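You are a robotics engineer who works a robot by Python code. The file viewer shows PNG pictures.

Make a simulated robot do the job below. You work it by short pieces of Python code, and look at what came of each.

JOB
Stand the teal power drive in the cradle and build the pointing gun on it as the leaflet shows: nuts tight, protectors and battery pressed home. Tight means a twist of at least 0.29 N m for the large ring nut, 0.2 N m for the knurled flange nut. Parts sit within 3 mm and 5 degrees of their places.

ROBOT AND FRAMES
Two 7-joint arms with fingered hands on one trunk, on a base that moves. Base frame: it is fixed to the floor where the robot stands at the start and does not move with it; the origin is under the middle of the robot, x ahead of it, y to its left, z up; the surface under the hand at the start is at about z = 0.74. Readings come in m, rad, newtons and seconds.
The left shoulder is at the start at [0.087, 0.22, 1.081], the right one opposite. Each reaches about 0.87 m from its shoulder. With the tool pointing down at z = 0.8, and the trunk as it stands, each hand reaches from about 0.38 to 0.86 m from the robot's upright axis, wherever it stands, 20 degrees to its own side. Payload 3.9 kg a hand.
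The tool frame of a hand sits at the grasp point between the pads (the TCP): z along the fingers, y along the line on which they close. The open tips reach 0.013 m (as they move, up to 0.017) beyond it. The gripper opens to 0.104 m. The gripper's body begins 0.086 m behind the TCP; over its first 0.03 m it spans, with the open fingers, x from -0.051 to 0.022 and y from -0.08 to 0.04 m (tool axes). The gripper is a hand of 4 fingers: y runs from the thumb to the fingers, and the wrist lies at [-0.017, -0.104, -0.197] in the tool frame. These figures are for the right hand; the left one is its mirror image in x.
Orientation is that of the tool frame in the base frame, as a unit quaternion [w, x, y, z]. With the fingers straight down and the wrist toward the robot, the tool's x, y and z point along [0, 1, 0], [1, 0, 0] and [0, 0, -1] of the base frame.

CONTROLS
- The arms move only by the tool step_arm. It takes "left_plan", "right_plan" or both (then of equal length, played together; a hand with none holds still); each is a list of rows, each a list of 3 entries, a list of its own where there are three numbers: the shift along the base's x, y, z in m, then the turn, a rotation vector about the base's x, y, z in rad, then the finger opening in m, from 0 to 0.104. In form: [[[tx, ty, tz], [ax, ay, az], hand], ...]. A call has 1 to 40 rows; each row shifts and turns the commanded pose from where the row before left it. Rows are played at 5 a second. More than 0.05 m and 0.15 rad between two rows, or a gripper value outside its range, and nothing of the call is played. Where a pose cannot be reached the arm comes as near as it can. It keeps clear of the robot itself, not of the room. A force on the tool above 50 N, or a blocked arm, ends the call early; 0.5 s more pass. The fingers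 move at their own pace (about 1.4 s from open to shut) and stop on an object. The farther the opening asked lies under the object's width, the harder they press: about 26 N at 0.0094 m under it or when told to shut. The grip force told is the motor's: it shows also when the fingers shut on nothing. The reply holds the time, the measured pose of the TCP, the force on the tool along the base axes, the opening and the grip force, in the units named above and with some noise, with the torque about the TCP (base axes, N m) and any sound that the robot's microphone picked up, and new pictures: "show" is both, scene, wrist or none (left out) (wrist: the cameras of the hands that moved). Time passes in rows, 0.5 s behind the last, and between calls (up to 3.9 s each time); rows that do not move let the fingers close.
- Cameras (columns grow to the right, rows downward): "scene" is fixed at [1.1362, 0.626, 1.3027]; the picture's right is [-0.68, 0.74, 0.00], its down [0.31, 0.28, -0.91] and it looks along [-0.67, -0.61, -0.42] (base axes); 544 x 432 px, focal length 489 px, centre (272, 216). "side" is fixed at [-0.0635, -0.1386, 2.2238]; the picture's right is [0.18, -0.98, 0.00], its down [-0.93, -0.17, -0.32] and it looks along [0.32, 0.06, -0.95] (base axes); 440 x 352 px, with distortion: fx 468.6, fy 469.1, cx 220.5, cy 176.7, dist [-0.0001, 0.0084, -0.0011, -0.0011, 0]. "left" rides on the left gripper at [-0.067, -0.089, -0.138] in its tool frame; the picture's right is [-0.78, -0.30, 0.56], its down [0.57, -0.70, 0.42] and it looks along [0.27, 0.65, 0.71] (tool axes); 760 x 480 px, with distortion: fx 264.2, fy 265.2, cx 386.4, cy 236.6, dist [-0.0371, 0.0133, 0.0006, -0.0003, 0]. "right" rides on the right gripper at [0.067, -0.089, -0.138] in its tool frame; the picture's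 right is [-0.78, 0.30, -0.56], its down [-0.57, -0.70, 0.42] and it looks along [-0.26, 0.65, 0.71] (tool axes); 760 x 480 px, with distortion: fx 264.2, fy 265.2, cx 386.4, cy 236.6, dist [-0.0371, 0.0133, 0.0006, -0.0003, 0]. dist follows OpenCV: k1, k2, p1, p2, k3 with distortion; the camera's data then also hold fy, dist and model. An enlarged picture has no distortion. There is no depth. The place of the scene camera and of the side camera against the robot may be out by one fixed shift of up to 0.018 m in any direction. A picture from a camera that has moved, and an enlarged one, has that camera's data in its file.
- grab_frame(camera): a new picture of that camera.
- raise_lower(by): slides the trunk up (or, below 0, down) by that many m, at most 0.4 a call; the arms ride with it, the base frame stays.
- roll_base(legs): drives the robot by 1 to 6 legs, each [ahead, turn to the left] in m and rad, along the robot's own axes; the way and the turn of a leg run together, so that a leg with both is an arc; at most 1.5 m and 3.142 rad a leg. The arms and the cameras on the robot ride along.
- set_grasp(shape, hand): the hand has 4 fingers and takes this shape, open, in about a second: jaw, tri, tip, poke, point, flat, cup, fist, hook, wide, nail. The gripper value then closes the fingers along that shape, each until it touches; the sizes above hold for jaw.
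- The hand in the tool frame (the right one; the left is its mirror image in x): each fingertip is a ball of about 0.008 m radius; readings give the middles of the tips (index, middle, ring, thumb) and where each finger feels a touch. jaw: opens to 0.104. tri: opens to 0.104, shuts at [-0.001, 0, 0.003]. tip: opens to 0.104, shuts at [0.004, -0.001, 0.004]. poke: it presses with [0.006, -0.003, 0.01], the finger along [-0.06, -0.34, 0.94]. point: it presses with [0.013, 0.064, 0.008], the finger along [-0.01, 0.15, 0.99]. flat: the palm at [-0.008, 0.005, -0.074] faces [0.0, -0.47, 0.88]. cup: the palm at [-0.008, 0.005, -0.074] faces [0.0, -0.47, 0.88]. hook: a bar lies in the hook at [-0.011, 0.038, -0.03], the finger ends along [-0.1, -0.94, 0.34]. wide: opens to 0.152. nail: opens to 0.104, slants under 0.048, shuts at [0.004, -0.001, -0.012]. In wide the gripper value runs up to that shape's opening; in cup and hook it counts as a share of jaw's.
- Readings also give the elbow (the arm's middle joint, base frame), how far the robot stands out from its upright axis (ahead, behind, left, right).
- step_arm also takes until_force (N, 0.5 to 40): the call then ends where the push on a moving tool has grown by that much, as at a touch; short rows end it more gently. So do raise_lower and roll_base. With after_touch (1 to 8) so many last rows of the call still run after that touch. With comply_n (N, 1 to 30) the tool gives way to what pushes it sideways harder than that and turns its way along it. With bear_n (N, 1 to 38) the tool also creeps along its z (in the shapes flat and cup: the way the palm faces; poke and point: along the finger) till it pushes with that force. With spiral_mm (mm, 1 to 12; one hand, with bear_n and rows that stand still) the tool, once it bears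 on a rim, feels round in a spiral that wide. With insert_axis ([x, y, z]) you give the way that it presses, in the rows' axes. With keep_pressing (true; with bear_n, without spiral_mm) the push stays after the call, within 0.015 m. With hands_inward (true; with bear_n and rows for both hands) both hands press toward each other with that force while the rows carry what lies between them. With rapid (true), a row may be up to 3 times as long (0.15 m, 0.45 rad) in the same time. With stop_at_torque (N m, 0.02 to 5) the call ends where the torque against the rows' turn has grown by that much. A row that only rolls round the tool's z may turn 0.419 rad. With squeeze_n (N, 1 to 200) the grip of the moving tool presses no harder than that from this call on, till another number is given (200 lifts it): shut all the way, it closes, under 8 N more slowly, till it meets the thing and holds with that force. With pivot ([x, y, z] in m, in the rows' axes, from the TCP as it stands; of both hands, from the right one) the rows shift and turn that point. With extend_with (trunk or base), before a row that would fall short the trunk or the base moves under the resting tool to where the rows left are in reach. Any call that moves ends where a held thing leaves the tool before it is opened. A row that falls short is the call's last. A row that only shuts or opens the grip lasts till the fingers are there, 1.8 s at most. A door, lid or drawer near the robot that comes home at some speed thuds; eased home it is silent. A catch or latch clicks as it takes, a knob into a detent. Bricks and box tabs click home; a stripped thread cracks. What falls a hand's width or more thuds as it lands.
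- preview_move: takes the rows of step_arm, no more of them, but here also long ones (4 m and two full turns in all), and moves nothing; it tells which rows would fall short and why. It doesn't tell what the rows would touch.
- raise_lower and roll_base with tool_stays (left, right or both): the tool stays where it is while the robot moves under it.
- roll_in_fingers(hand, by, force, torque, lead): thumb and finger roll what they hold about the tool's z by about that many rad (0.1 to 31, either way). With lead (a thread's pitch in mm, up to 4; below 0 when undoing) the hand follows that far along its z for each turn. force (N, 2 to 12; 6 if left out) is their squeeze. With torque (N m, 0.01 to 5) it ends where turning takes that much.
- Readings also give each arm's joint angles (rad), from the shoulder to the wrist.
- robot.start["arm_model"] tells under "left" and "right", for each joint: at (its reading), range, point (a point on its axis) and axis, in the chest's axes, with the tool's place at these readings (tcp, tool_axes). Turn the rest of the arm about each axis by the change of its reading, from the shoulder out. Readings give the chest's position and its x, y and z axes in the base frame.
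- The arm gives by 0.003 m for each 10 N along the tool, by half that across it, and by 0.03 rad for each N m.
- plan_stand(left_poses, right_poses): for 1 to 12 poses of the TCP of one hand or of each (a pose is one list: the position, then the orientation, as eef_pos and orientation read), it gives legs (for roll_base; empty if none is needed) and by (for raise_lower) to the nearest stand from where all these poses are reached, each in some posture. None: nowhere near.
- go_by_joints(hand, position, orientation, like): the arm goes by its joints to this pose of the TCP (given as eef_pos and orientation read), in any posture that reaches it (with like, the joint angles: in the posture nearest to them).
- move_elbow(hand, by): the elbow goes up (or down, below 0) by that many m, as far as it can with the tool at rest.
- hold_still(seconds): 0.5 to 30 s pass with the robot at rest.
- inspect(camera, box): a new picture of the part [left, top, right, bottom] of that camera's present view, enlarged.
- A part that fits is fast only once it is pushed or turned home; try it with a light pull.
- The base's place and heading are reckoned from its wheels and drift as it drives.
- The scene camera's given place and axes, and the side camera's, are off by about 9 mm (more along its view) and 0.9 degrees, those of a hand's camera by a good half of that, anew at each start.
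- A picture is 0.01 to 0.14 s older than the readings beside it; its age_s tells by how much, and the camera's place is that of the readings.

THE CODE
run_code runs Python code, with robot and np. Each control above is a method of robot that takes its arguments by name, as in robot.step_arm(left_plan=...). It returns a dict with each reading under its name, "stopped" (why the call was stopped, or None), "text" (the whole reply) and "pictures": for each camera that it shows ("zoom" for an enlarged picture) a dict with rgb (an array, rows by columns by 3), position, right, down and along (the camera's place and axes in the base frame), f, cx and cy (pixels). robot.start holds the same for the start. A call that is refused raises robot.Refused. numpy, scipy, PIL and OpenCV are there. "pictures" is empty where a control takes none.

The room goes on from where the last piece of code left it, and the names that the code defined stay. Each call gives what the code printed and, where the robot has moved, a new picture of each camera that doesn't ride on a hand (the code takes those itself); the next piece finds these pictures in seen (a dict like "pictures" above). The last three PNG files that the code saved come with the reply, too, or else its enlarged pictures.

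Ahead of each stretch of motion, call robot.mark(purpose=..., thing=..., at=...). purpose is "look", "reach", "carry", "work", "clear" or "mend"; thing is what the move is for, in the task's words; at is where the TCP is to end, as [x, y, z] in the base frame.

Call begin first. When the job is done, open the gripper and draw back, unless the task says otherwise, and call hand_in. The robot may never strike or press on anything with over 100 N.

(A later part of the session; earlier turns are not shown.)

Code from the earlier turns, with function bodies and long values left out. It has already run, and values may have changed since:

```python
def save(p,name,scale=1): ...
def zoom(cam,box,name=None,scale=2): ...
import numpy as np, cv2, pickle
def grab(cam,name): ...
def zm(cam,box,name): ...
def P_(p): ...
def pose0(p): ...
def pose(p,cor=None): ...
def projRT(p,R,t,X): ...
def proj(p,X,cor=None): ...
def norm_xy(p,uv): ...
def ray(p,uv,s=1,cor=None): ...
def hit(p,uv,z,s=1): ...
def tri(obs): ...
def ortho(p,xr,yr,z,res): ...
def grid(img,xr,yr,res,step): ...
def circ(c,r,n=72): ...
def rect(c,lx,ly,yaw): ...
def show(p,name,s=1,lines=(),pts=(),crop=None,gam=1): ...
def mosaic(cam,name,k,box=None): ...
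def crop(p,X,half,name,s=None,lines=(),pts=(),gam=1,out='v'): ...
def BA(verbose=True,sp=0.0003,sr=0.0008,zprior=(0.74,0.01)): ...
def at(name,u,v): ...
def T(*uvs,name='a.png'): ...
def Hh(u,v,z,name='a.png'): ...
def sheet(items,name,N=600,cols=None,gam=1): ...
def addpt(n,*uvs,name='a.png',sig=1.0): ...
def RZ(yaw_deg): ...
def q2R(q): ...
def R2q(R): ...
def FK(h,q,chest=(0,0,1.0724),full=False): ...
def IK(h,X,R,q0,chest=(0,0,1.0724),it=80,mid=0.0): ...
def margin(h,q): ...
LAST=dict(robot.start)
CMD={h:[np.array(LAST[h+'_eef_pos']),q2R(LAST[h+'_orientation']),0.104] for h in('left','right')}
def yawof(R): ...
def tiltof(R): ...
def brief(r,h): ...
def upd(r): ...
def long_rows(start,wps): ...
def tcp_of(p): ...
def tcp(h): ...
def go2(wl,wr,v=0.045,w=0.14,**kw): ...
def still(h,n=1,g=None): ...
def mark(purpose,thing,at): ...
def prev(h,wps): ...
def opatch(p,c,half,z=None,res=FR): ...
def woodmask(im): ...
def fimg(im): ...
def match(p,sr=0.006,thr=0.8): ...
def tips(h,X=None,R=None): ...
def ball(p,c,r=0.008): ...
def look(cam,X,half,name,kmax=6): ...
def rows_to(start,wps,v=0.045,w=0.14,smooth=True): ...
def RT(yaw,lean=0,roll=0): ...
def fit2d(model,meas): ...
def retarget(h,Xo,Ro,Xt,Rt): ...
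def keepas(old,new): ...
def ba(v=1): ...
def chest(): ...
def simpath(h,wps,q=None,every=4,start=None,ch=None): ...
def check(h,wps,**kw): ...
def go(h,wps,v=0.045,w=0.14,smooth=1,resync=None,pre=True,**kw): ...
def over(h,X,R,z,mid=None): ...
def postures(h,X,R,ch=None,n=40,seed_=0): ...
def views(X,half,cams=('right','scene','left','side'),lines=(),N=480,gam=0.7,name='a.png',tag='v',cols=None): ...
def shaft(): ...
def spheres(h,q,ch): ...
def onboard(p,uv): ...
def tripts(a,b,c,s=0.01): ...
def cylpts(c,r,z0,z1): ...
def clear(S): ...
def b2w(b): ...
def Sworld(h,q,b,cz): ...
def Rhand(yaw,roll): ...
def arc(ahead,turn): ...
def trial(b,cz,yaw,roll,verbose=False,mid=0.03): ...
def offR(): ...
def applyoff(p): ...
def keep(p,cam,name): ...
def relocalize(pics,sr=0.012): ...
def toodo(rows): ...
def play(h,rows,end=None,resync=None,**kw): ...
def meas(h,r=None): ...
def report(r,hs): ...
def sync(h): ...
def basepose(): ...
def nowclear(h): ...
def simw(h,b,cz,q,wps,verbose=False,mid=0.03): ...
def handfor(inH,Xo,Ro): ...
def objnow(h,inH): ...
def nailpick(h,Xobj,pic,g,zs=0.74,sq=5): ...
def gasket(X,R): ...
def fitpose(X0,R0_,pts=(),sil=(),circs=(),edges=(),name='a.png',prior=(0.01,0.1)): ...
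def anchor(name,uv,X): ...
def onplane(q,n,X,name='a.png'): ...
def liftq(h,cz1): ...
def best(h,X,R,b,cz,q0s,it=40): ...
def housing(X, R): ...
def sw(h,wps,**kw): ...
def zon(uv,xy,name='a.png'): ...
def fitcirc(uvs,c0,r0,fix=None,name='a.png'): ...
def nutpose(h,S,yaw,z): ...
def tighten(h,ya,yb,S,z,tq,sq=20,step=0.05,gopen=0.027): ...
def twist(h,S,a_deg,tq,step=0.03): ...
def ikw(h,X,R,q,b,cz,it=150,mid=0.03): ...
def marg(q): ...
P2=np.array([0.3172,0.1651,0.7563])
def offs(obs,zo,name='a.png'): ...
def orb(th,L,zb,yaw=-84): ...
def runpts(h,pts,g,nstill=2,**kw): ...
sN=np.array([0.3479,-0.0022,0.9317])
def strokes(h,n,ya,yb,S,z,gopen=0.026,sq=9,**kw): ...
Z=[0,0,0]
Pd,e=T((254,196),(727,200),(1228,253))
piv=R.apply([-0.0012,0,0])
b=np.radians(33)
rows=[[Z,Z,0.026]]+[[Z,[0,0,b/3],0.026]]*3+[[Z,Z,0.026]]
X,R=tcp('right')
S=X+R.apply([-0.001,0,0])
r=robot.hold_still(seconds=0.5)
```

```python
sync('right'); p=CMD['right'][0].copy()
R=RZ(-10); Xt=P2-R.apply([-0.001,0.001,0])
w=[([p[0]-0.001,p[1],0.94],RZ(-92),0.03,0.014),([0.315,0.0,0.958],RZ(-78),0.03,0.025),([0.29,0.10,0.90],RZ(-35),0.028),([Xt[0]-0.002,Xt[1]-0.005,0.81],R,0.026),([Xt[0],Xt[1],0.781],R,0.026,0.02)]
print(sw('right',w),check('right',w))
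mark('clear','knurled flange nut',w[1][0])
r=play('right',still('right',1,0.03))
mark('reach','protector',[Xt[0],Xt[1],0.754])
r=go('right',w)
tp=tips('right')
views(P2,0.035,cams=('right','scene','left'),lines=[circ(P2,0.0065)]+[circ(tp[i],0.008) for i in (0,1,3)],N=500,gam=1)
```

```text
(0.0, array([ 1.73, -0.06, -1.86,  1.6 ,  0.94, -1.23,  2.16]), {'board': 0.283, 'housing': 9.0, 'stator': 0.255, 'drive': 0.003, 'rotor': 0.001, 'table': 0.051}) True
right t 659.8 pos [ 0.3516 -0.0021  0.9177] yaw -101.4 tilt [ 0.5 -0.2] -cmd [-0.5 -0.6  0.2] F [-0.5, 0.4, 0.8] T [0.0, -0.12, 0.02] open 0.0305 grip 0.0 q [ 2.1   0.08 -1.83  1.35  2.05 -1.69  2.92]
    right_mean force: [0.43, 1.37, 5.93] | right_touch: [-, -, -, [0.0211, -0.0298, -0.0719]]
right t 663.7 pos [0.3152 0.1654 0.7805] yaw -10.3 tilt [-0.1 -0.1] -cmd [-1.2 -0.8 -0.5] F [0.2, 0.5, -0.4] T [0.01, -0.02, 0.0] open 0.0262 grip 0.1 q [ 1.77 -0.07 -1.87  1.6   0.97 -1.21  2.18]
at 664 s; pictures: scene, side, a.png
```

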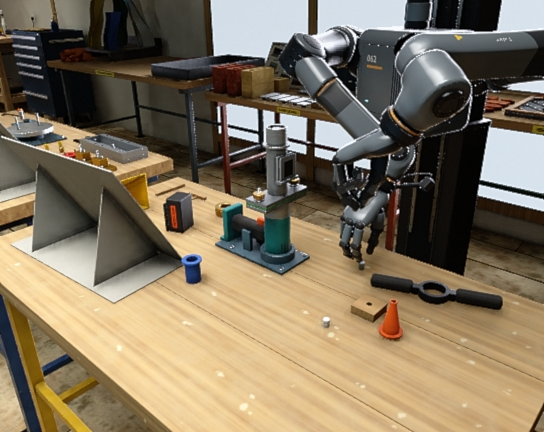

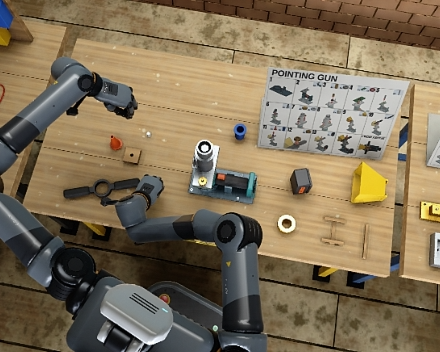

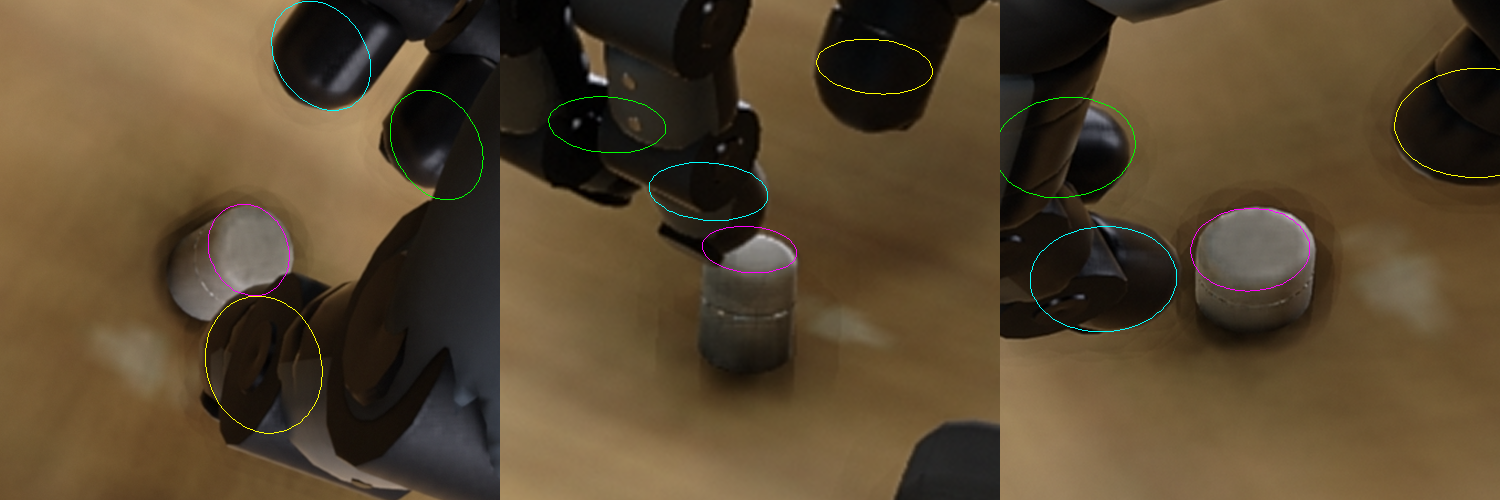

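```python
Xo=Hh(251,249,0.7555); X,R=tcp_of('vright'); d=Xo-(X+R.apply([-0.0015,0.0005,0])); d[2]=0; print(Xo,X,d)
p=CMD['right'][0]+d*0.9
r=go('right',[([p[0],p[1],0.767],None,0.022,0.008),([p[0],p[1],0.7535],None,0.02,0.004)],smooth=0,pre=False,until_force=2.5)
r=play('right',still('right',2,0.0),squeeze_n=10)
print(LAST['right_fingertips'])
views(P2-[0,0,0.005],0.025,cams=('right','scene','left'),lines=[circ(P2,0.0065)],N=500,gam=0.8)
```

```text
[0.3178 0.1646 0.7555] [0.3156 0.1653 0.7809] [0.002  0.0009 0.    ]
right t 665.5 pos [0.3164 0.1659 0.7539] yaw -10.4 tilt [-0.1 -0.2] -cmd [-1.8 -1.1  0.4] F [1.0, 0.9, -0.1] T [0.02, 0.05, 0.0] open 0.0215 grip 0.0 q [ 1.54 -0.08 -1.83  1.52  0.79 -1.3   2.09]
right t 667.0 pos [0.3159 0.1661 0.7535] yaw -10.3 tilt [-0.1 -0.2] -cmd [-2.3 -0.9  0. ] F [0.3, 0.9, 0.6] T [-0.06, 0.01, 0.01] open 0.0051 grip 7.6 q [ 1.54 -0.08 -1.83  1.52  0.79 -1.3   2.09]
    right_mean force: [0.24, 0.08, 0.36] | right_touch: [[0.0031, 0.0061, 0.0036], [-0.0065, 0.0051, 0.0041], -, [-0.0009, -0.0054, 0.0034]]
[[0.0073, 0.0099, 0.0047], [-0.0114, 0.0089, 0.0048], [-0.0298, -0.0075, -0.057], [-0.0002, -0.0109, 0.0032]]
at 667 s; pictures: scene, side, a.png
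```

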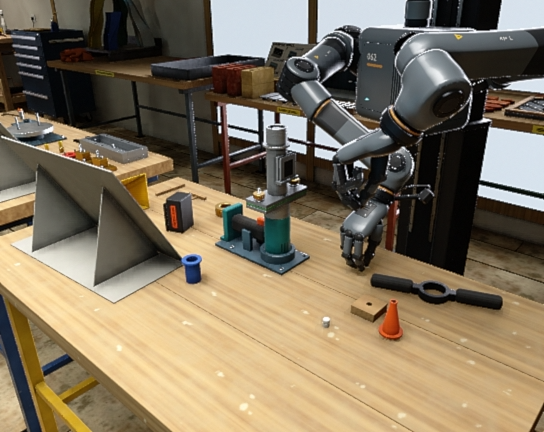

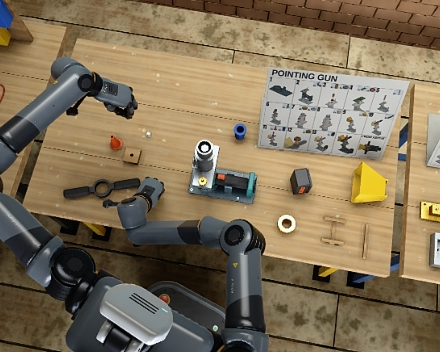

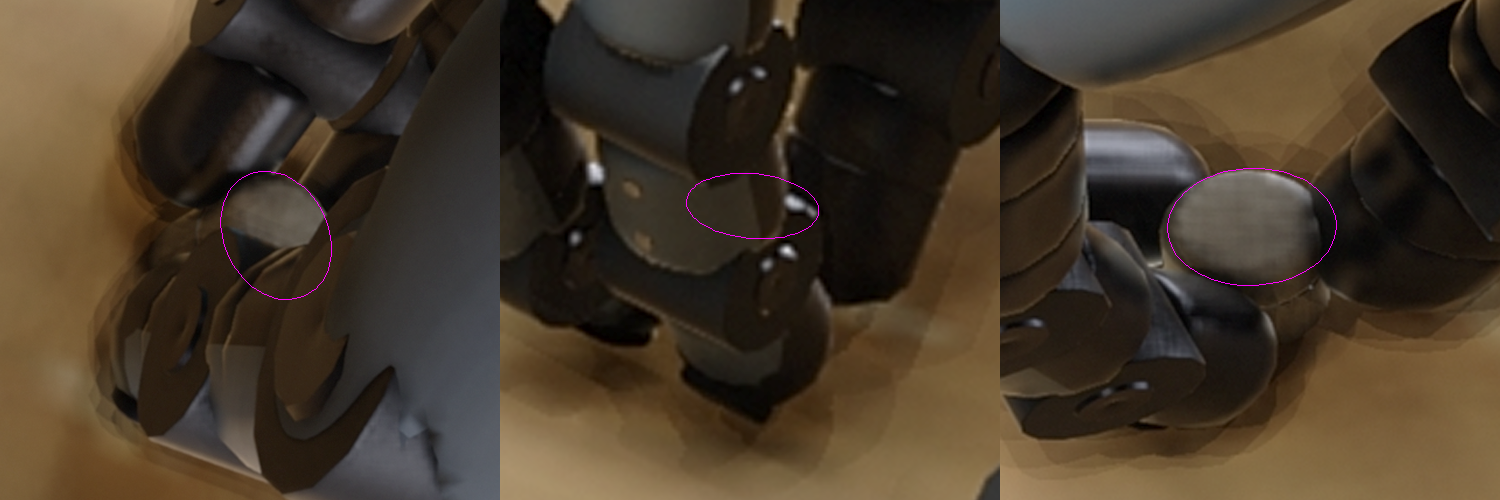

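```python
PinH=(np.array([-0.0016,0.0018,0.0135]),RZ(-10).inv())
sync('right'); p=CMD['right'][0].copy()
Rp=RZ(-80); Xh=sN+[0,0,0.006]-Rp.apply(PinH[0]); print(Xh)
w=[([p[0],p[1],0.79],None,0.0,0.014),([0.295,0.11,0.89],RZ(-35),0.0,0.04),([0.305,0.02,0.962],RZ(-70),0.0,0.035),([Xh[0]-0.015,Xh[1]+0.002,0.961],Rp,0.0,0.02),(Xh,Rp,0.0,0.01)]
print(sw('right',w),check('right',w))
mark('carry','protector',[Xh[0],Xh[1],0.936])
r=go('right',w)
Xw,Rw=objnow('right',PinH)
views(sN+[0,0,0.005],0.025,cams=('right','scene','left'),lines=[circ(Xw,0.0065),circ(sN,0.003),circ(Xw+[0,0,0.0155],0.0065)],N=600)
```

```text
[ 0.3492 -0.0001  0.9512]
(0.0, array([ 2.15,  0.22, -1.78,  1.59,  1.87, -1.62,  2.7 ]), {'board': 0.286, 'housing': 9.0, 'stator': 0.262, 'drive': 0.013, 'rotor': 0.003, 'table': 0.037}) True
right t 670.8 pos [0.3496 0.0003 0.9517] yaw -79.9 tilt [ 0.1 -0.4] -cmd [0.4 0.5 0.5] F [-0.1, 0.4, -0.1] T [0.0, 0.03, -0.02] open 0.0043 grip 10.0 q [ 2.07  0.24 -1.71  1.59  1.79 -1.7   2.72]
    right_touch: [[0.0029, 0.0065, 0.0036], [-0.0067, 0.0055, 0.0044], -, [0.0, -0.0049, 0.0029]]
at 671 s; pictures: scene, side, a.png
```

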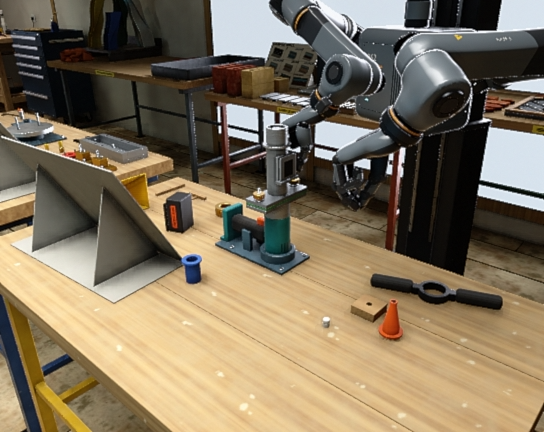

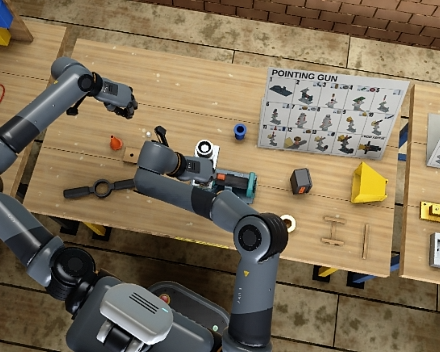

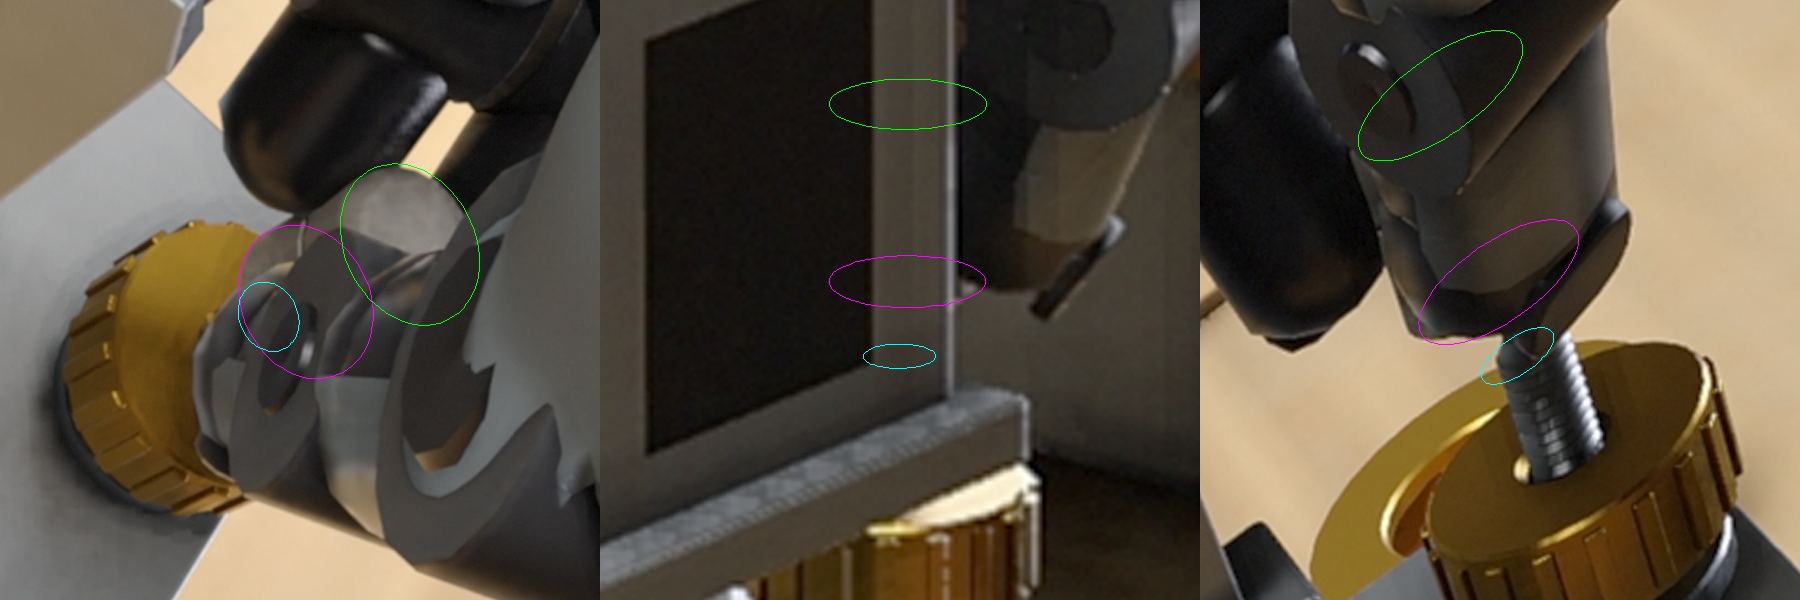

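```python
c,e=fitcirc([(120,290),(150,245),(205,223),(128,350),(160,430),(200,478)],[sN[0],sN[1],0.9198],0.0118,{'z':0.9198,'r':0.0118}); print(c,e)
X,R=tcp_of('vright'); Xp=X+R.apply(PinH[0]); print(Xp, Xp[:2]-c[:2])
c2,e=fitcirc([(1428,530),(1450,470),(1520,395),(1660,343),(1705,375),(1670,445),(1580,530),(1480,560)],[sN[0],sN[1],0.9198],0.0118,{'z':0.9198,'r':0.0118}); print(c2,e)
pb=Hh(1412,332,Xp[2]); t=pose(at('a.png',1412,332)[0])[1]; d=(c2[:3]-t); d[2]=0; d/=np.linalg.norm(d); n=np.array([-d[1],d[0],0]); print(n,(pb-c2[:3])@n-0.0064*np.sign((pb-c2[:3])@n))
```

```text
[ 0.3455 -0.0053  0.9198  0.0118] 0.0008024899951911638
[ 0.3478 -0.0015  0.9384] [0.0023 0.0038]
[ 0.346  -0.0063  0.9198  0.0118] 0.0008116812782479627
[ 0.982  -0.1887  0.    ] 0.001520836075570498
at 671 s; pictures: none, as the robot has not moved
```

```python
p=CMD['right'][0]+[-0.0018,-0.0018,0]
r=go('right',[([p[0],p[1],0.9468],None,None,0.003)],smooth=0,pre=False)
Xw,Rw=objnow('right',PinH)
views(sN+[0,0,0.0],0.022,cams=('right','scene','left'),lines=[circ(Xw,0.0065),circ(Xw*[1,1,0]+[0,0,0.9198],0.012)],N=600)
```

```text
right t 671.4 pos [ 0.3485 -0.0028  0.9477] yaw -80.0 tilt [ 0.2 -0.3] -cmd [ 1.1 -0.8  0.9] F [0.6, 0.4, -0.1] T [0.0, 0.02, -0.01] open 0.0043 grip 9.8 q [ 2.06  0.24 -1.72  1.61  1.78 -1.69  2.73]
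    right_touch: [[0.0032, 0.0057, 0.0044], [-0.0072, 0.0051, 0.0042], -, [-0.0006, -0.0054, 0.0029]]
at 671 s; pictures: scene, side, a.png
```

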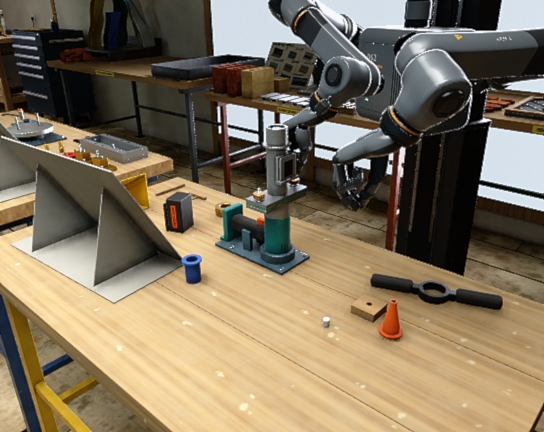

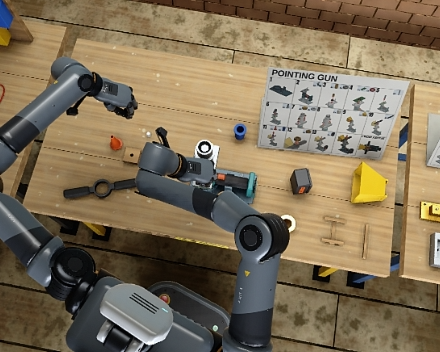

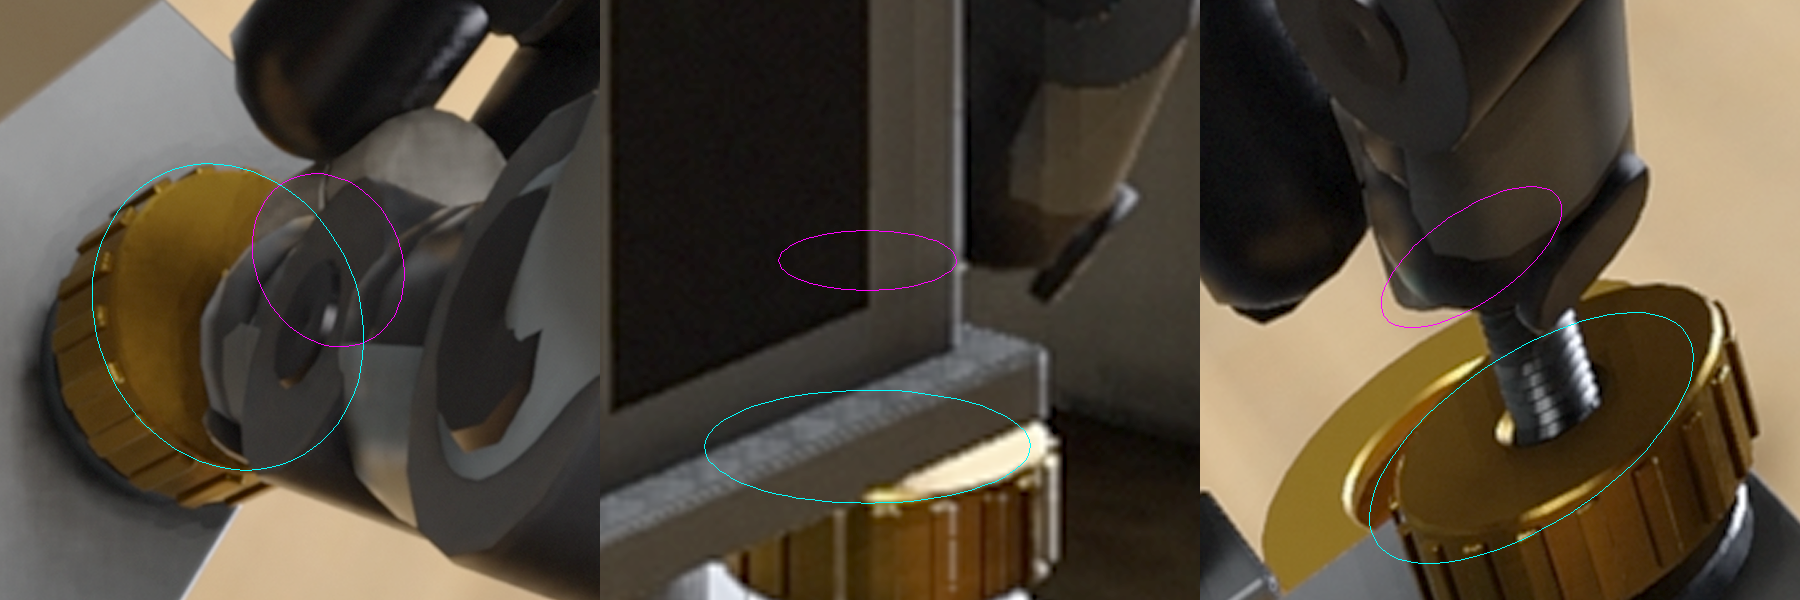

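```python
p=CMD['right'][0]+[-0.0009,0.0005,0]
r=go('right',[([p[0],p[1],0.9455],None,None,0.0015),([p[0],p[1],0.931],None,None,0.002)],smooth=0,pre=False,until_force=5)
print(r.get('heard'))
Xw,Rw=objnow('right',PinH); print(Xw)
views(sN+[0,0,0.0],0.022,cams=('right','scene','left'),lines=[circ(Xw,0.0065)],N=600)
```

```text
right t 673.3 pos [ 0.3467 -0.0027  0.9419] yaw -80.1 tilt [ 0.1 -0.3] -cmd [ 0.3 -1.2 10.9] F [1.4, -1.7, -0.8] T [-0.02, -0.05, 0.01] open 0.0044 grip 9.9 q [ 2.06  0.23 -1.72  1.61  1.78 -1.69  2.74]
    right_touch: [[0.0034, 0.0059, 0.0035], [-0.0074, 0.0052, 0.0038], -, [-0.0007, -0.0057, 0.003]] | stopped in row 7 (right hand): the force on the tool changed by as much as was asked
None
[ 0.3456 -0.0048  0.9282]
at 673 s; pictures: scene, side, a.png
```

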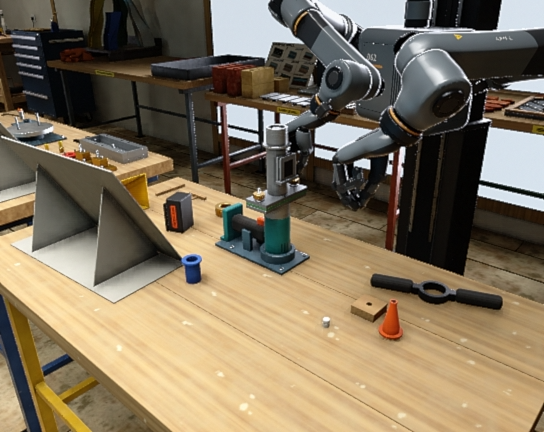

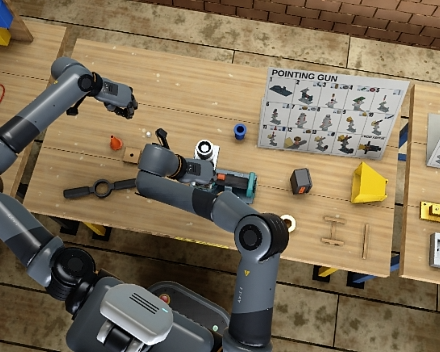

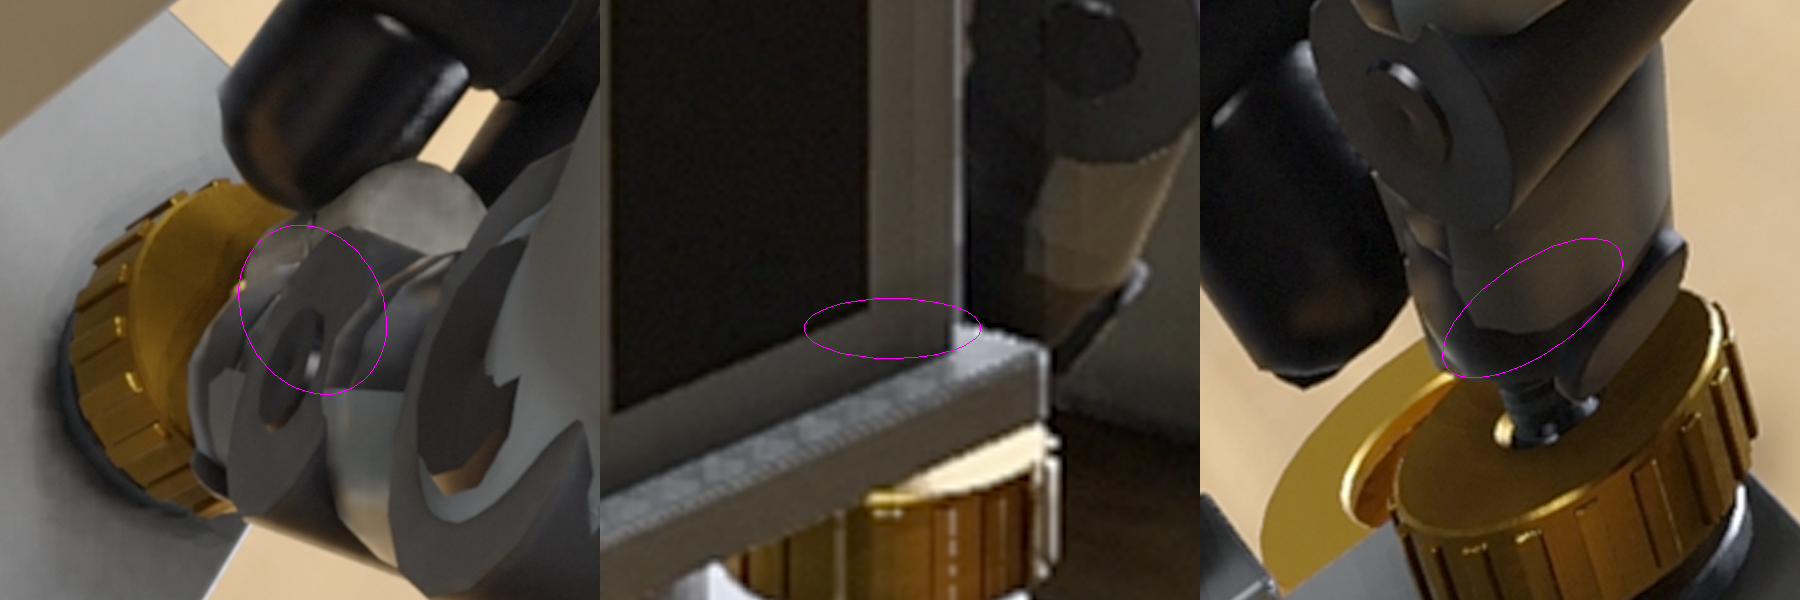

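```python
mark('work','protector',[sN[0],sN[1],0.936])
r=play('right',still('right',2,0.0),squeeze_n=20)
p=CMD['right'][0].copy()
r=go('right',[([p[0],p[1],0.930],None,None,0.0015)],smooth=0,pre=False,until_force=18)
print(r.get('heard'))
Xw,Rw=objnow('right',PinH); print(Xw)
views(sN+[0,0,-0.003],0.022,cams=('right','scene','left'),lines=[circ(Xw,0.0065)],N=600)
```

```text
right t 673.9 pos [ 0.3469 -0.0024  0.9421] yaw -80.1 tilt [ 0.1 -0.3] -cmd [0.2 0.2 0.2] F [0.3, -1.4, 0.5] T [-0.02, -0.02, 0.0] open 0.0045 grip 19.5 q [ 2.06  0.23 -1.72  1.61  1.78 -1.69  2.74]
    right_mean force: [-0.21, -1.54, -0.53] | right_touch: [[0.0036, 0.0063, 0.0043], [-0.0071, 0.0056, 0.0042], -, [-0.0009, -0.0035, 0.0033]]
right t 675.8 pos [ 0.3466 -0.0016  0.9349] yaw -80.0 tilt [ 0.4 -0.4] -cmd [-0.1  1.   4.9] F [-2.1, -3.3, 9.1] T [-0.07, 0.04, 0.03] open 0.0046 grip 19.6 q [ 2.05  0.22 -1.73  1.6   1.76 -1.68  2.74]
    right_touch: [[0.0038, 0.0062, 0.0037], [-0.0068, 0.0052, 0.0044], -, [-0.0006, -0.0041, 0.0026]] | heard: snap
snap
[ 0.345  -0.0034  0.9211]
at 676 s; pictures: scene, side, a.png
```

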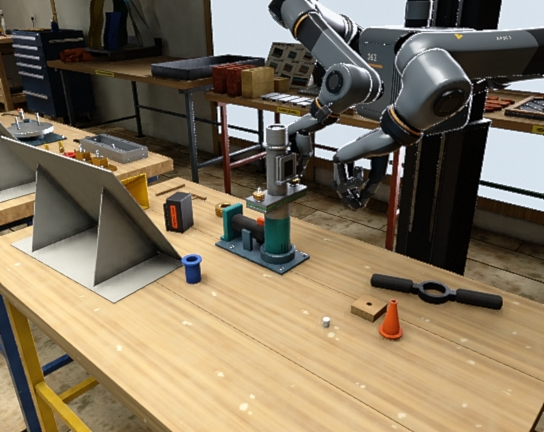

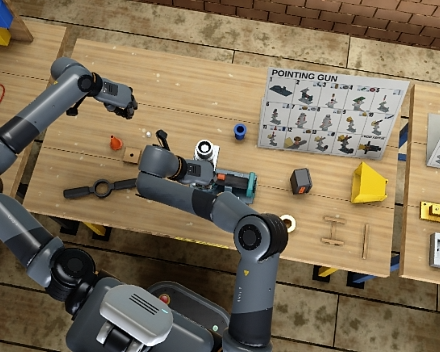

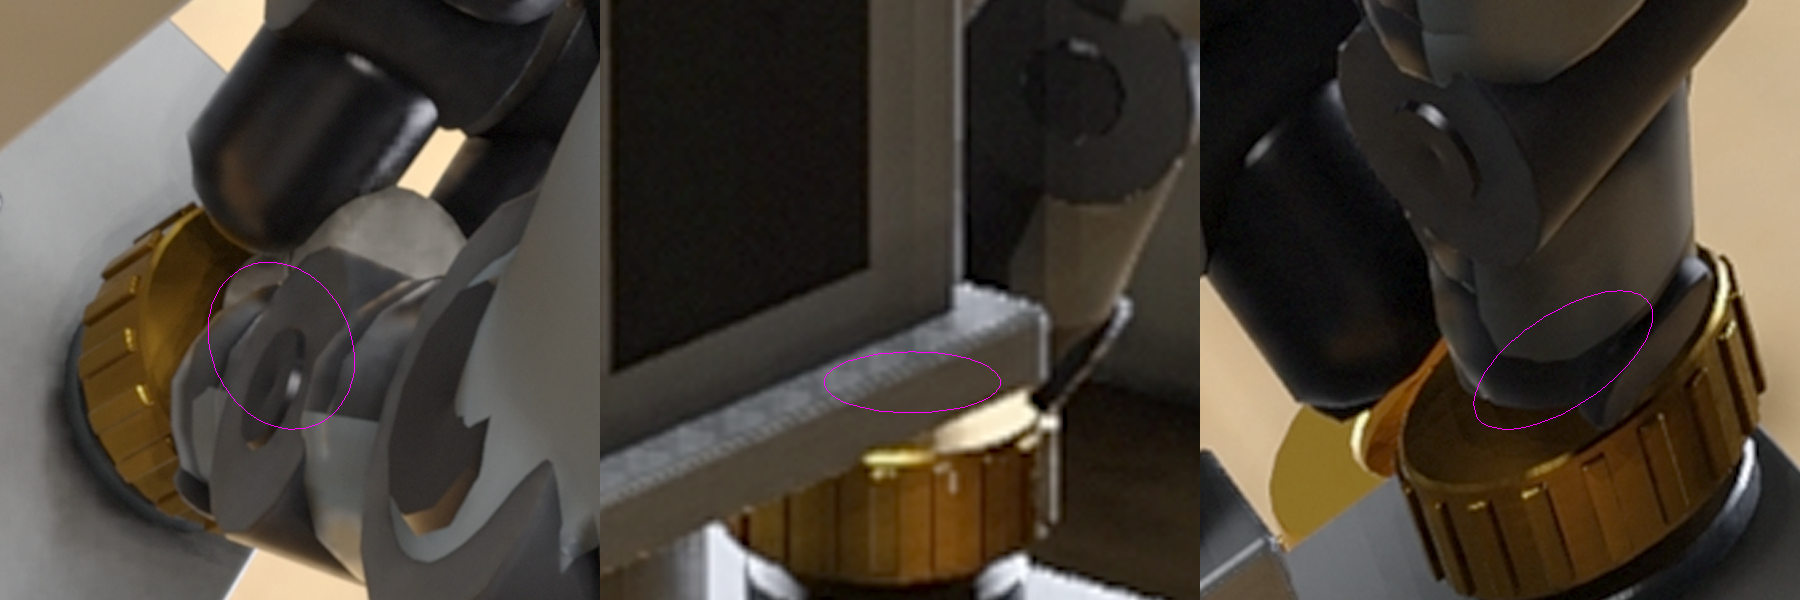

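```python
p=CMD['right'][0].copy()
rows=[[[0,0,0.0022],Z,0.0]]*2+[[[0,0,0.0011],Z,0.0]]*2+[[Z,Z,0.0]]*3
r=play('right',rows)
print(r['right_mean force'],r.get('heard'))
```

```text
right t 677.3 pos [ 0.3474 -0.002   0.936 ] yaw -80.0 tilt [ 0.1 -0.3] -cmd [ 0.6  0.7 -0.6] F [-1.4, -0.9, -1.2] T [-0.04, 0.02, 0.01] open 0.0045 grip 19.9 q [ 2.05  0.23 -1.73  1.61  1.77 -1.68  2.74]
    right_mean force: [-0.65, -1.11, -0.92] | right_touch: [[0.0045, 0.0059, 0.0045], [-0.0063, 0.0066, 0.0046], -, [-0.0012, -0.0036, 0.0021]]
[-0.65, -1.11, -0.92] None
at 677 s; pictures: scene, side
```

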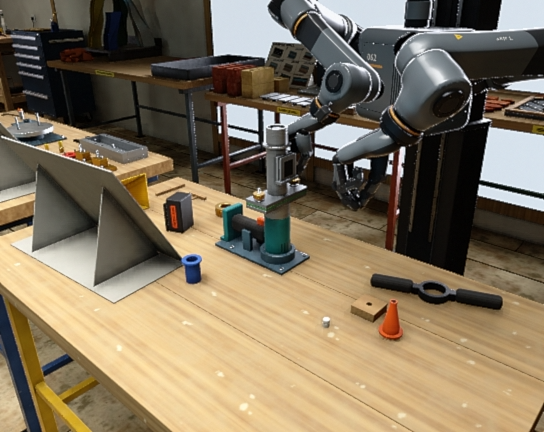

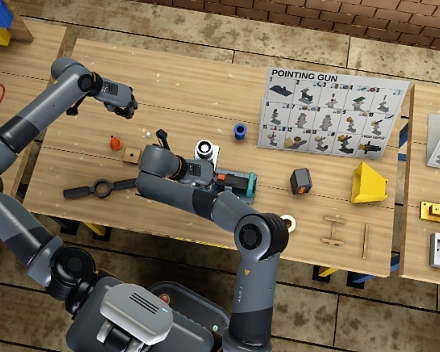

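```python
r=play('right',[[[0,0,0.0013],Z,0.0]]+[[Z,Z,0.0]]*3)
print(r['right_mean force'],r.get('heard'))
if r['right_mean force'][2]<-2:
    mark('clear','protector',[0.3,-0.1,0.97])
    r=play('right',still('right',1,0.024))
views(sN+[0,0,-0.003],0.022,cams=('right','scene','left'),lines=[circ(sN,0.003)],N=600)
```

```text
right t 678.2 pos [ 0.3469 -0.0018  0.9392] yaw -80.0 tilt [ 0.2 -0.3] -cmd [0.1 0.8 1.3] F [-0.8, -1.9, -0.1] T [-0.1, 0.01, 0.0] open 0.0045 grip 20.5 q [ 2.05  0.23 -1.72  1.61  1.77 -1.69  2.74]
    right_mean force: [0.47, -1.57, -2.37] | right_touch: [[0.0046, 0.0063, 0.0044], [-0.0072, 0.0068, 0.0034], -, [-0.0007, -0.0038, 0.0028]] | heard: pop
[0.47, -1.57, -2.37] pop
right t 679.6 pos [ 0.3466 -0.0011  0.9387] yaw -80.0 tilt [ 0.1 -0.3] -cmd [-0.1  1.6  0.8] F [0.4, -0.1, 0.5] T [0.02, 0.0, -0.03] open 0.0241 grip 0.1 q [ 2.05  0.23 -1.72  1.61  1.77 -1.68  2.74]
    right_mean force: [0.07, -0.68, -0.19]
at 680 s; pictures: scene, side, a.png
```

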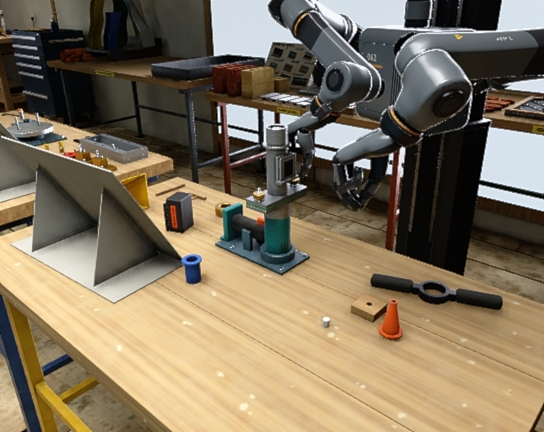

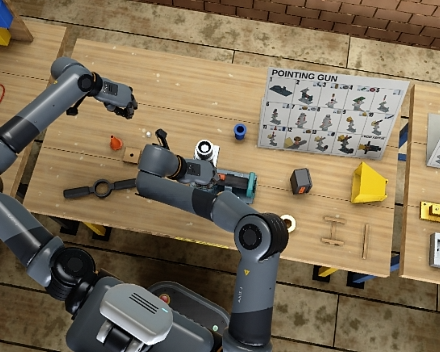

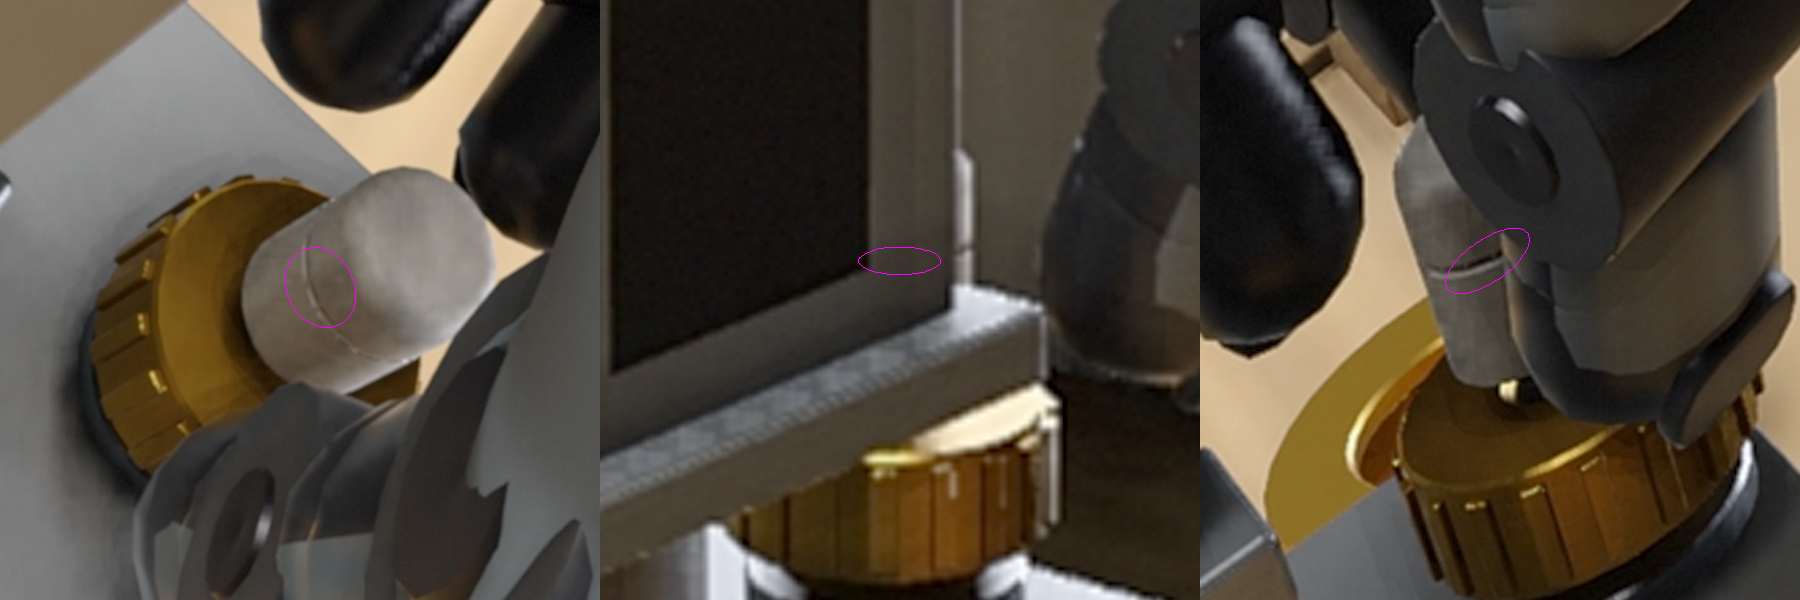

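```python
mark('mend','protector',[sN[0],sN[1],0.935])
print(T((428,250),(890,150)), zon((428,250),sN))
r=play('right',[[[0.0002,-0.0012,0],Z,0.015]]+still('right',3,0.0),squeeze_n=22)
p=CMD['right'][0].copy()
r=go('right',[([p[0],p[1],0.9485],None,0.0,0.004)],smooth=0,pre=False); print(r.get('heard'))
Xw,Rw=objnow('right',PinH); print(Xw)
views(sN+[0,0,0.0],0.022,cams=('right','scene','left'),lines=[circ(Xw,0.0065),circ(Xw*[1,1,0]+[0,0,0.9198],0.012)],N=600)
```

```text
(array([ 0.3448, -0.0059,  0.9387]), array([0.1, 0.1])) (np.float64(0.9444498247660547), np.float64(0.0013794245583838545))
right t 681.3 pos [ 0.3472 -0.0017  0.9386] yaw -80.0 tilt [ 0.1 -0.3] -cmd [0.3 2.2 0.7] F [-0.7, 1.2, 0.7] T [0.01, 0.0, 0.0] open 0.0028 grip 15.6 q [ 2.05  0.23 -1.72  1.61  1.77 -1.68  2.74]
    right_mean force: [0.01, -0.06, 0.37] | right_touch: [[0.0028, 0.0071, 0.0043], [-0.0064, 0.006, 0.0039], -, [-0.0002, -0.003, 0.0025]]
right t 682.2 pos [ 0.3467 -0.0033  0.9482] yaw -80.0 tilt [ 0.1 -0.3] -cmd [-0.3  0.6 -0.3] F [-0.3, -0.1, 0.1] T [-0.01, -0.01, -0.05] open 0.0032 grip 15.4 q [ 2.06  0.24 -1.71  1.61  1.78 -1.7   2.73]
    right_touch: [[0.0028, 0.0074, 0.0038], [-0.0076, 0.006, 0.0037], -, [-0.0005, -0.0026, 0.0027]]
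None
[ 0.3449 -0.0052  0.9347]
at 682 s; pictures: scene, side, a.png
```

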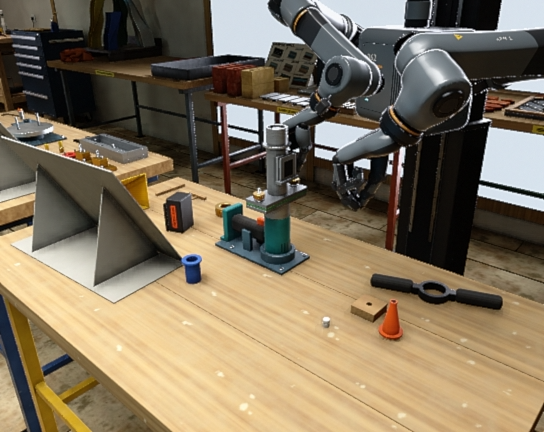

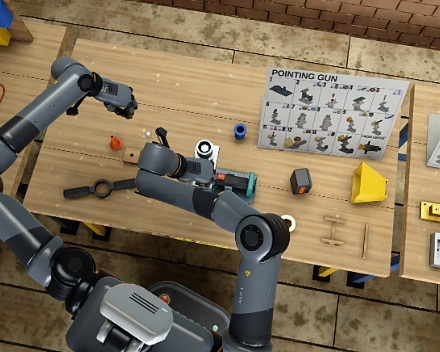

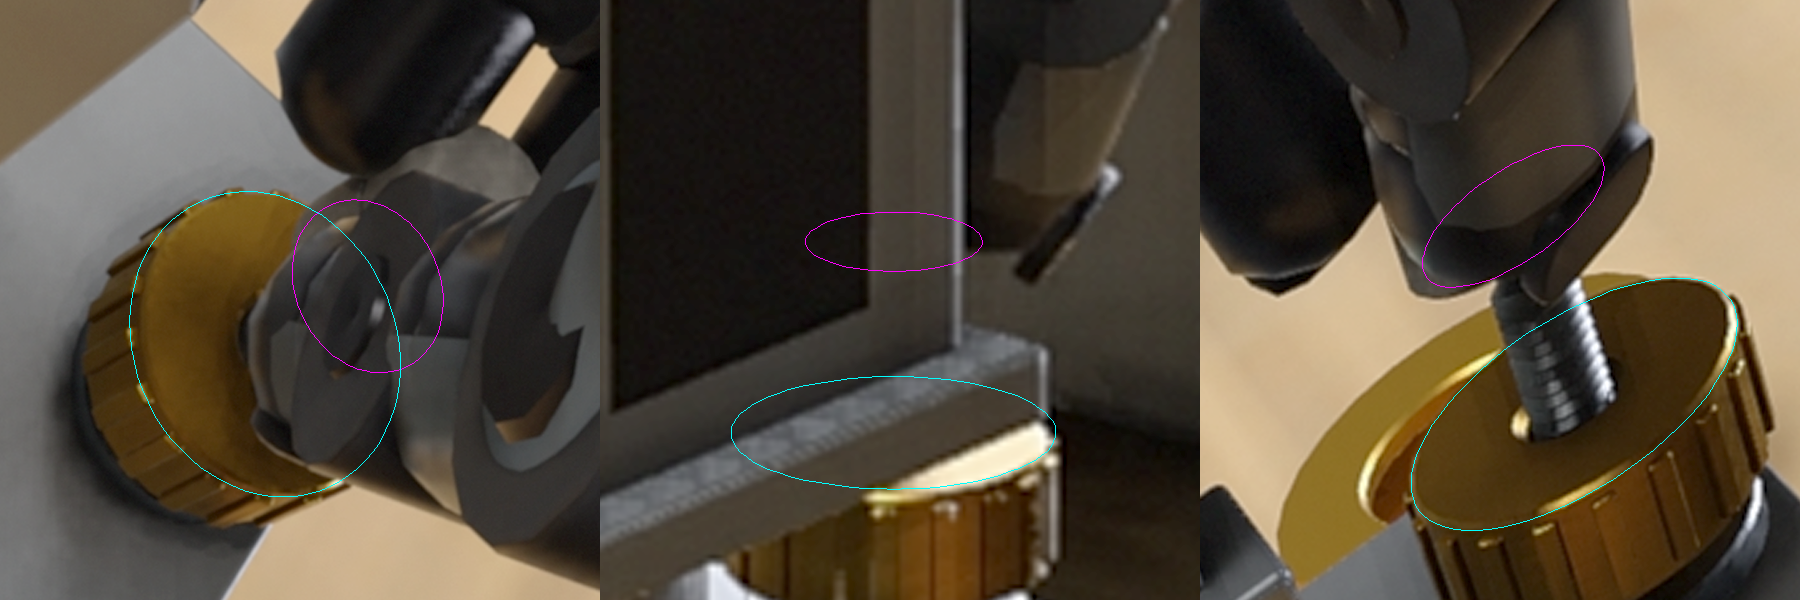

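```python
mark('work','protector',[sN[0],sN[1],0.935])
p=CMD['right'][0].copy()
r=go('right',[([p[0]-0.0002,p[1]+0.0002,0.942],None,0.0,0.002),([p[0]-0.0002,p[1]+0.0002,0.926],None,0.0,0.0015)],smooth=0,pre=False,until_force=15)
print(r.get('heard'))
Xw,Rw=objnow('right',PinH); print(Xw)
views(sN+[0,0,-0.003],0.022,cams=('right','scene','left'),lines=[circ(Xw,0.0065)],N=600)
```

```text
right t 685.8 pos [ 0.3471 -0.0015  0.936 ] yaw -80.0 tilt [ 0.  -0.1] -cmd [ 0.4  2.2 10. ] F [-2.4, 0.9, 5.4] T [-0.05, 0.0, -0.03] open 0.0036 grip 21.4 q [ 2.04  0.23 -1.72  1.6   1.76 -1.69  2.74]
    right_touch: [[0.0039, 0.0056, 0.0045], [-0.0075, 0.0065, 0.0056], -, [-0.0015, -0.0033, 0.0024]] | heard: snap | stopped in row 15 (right hand): the force on the tool changed by as much as was asked
snap
[ 0.3451 -0.0031  0.922 ]
at 686 s; pictures: scene, side, a.png
```

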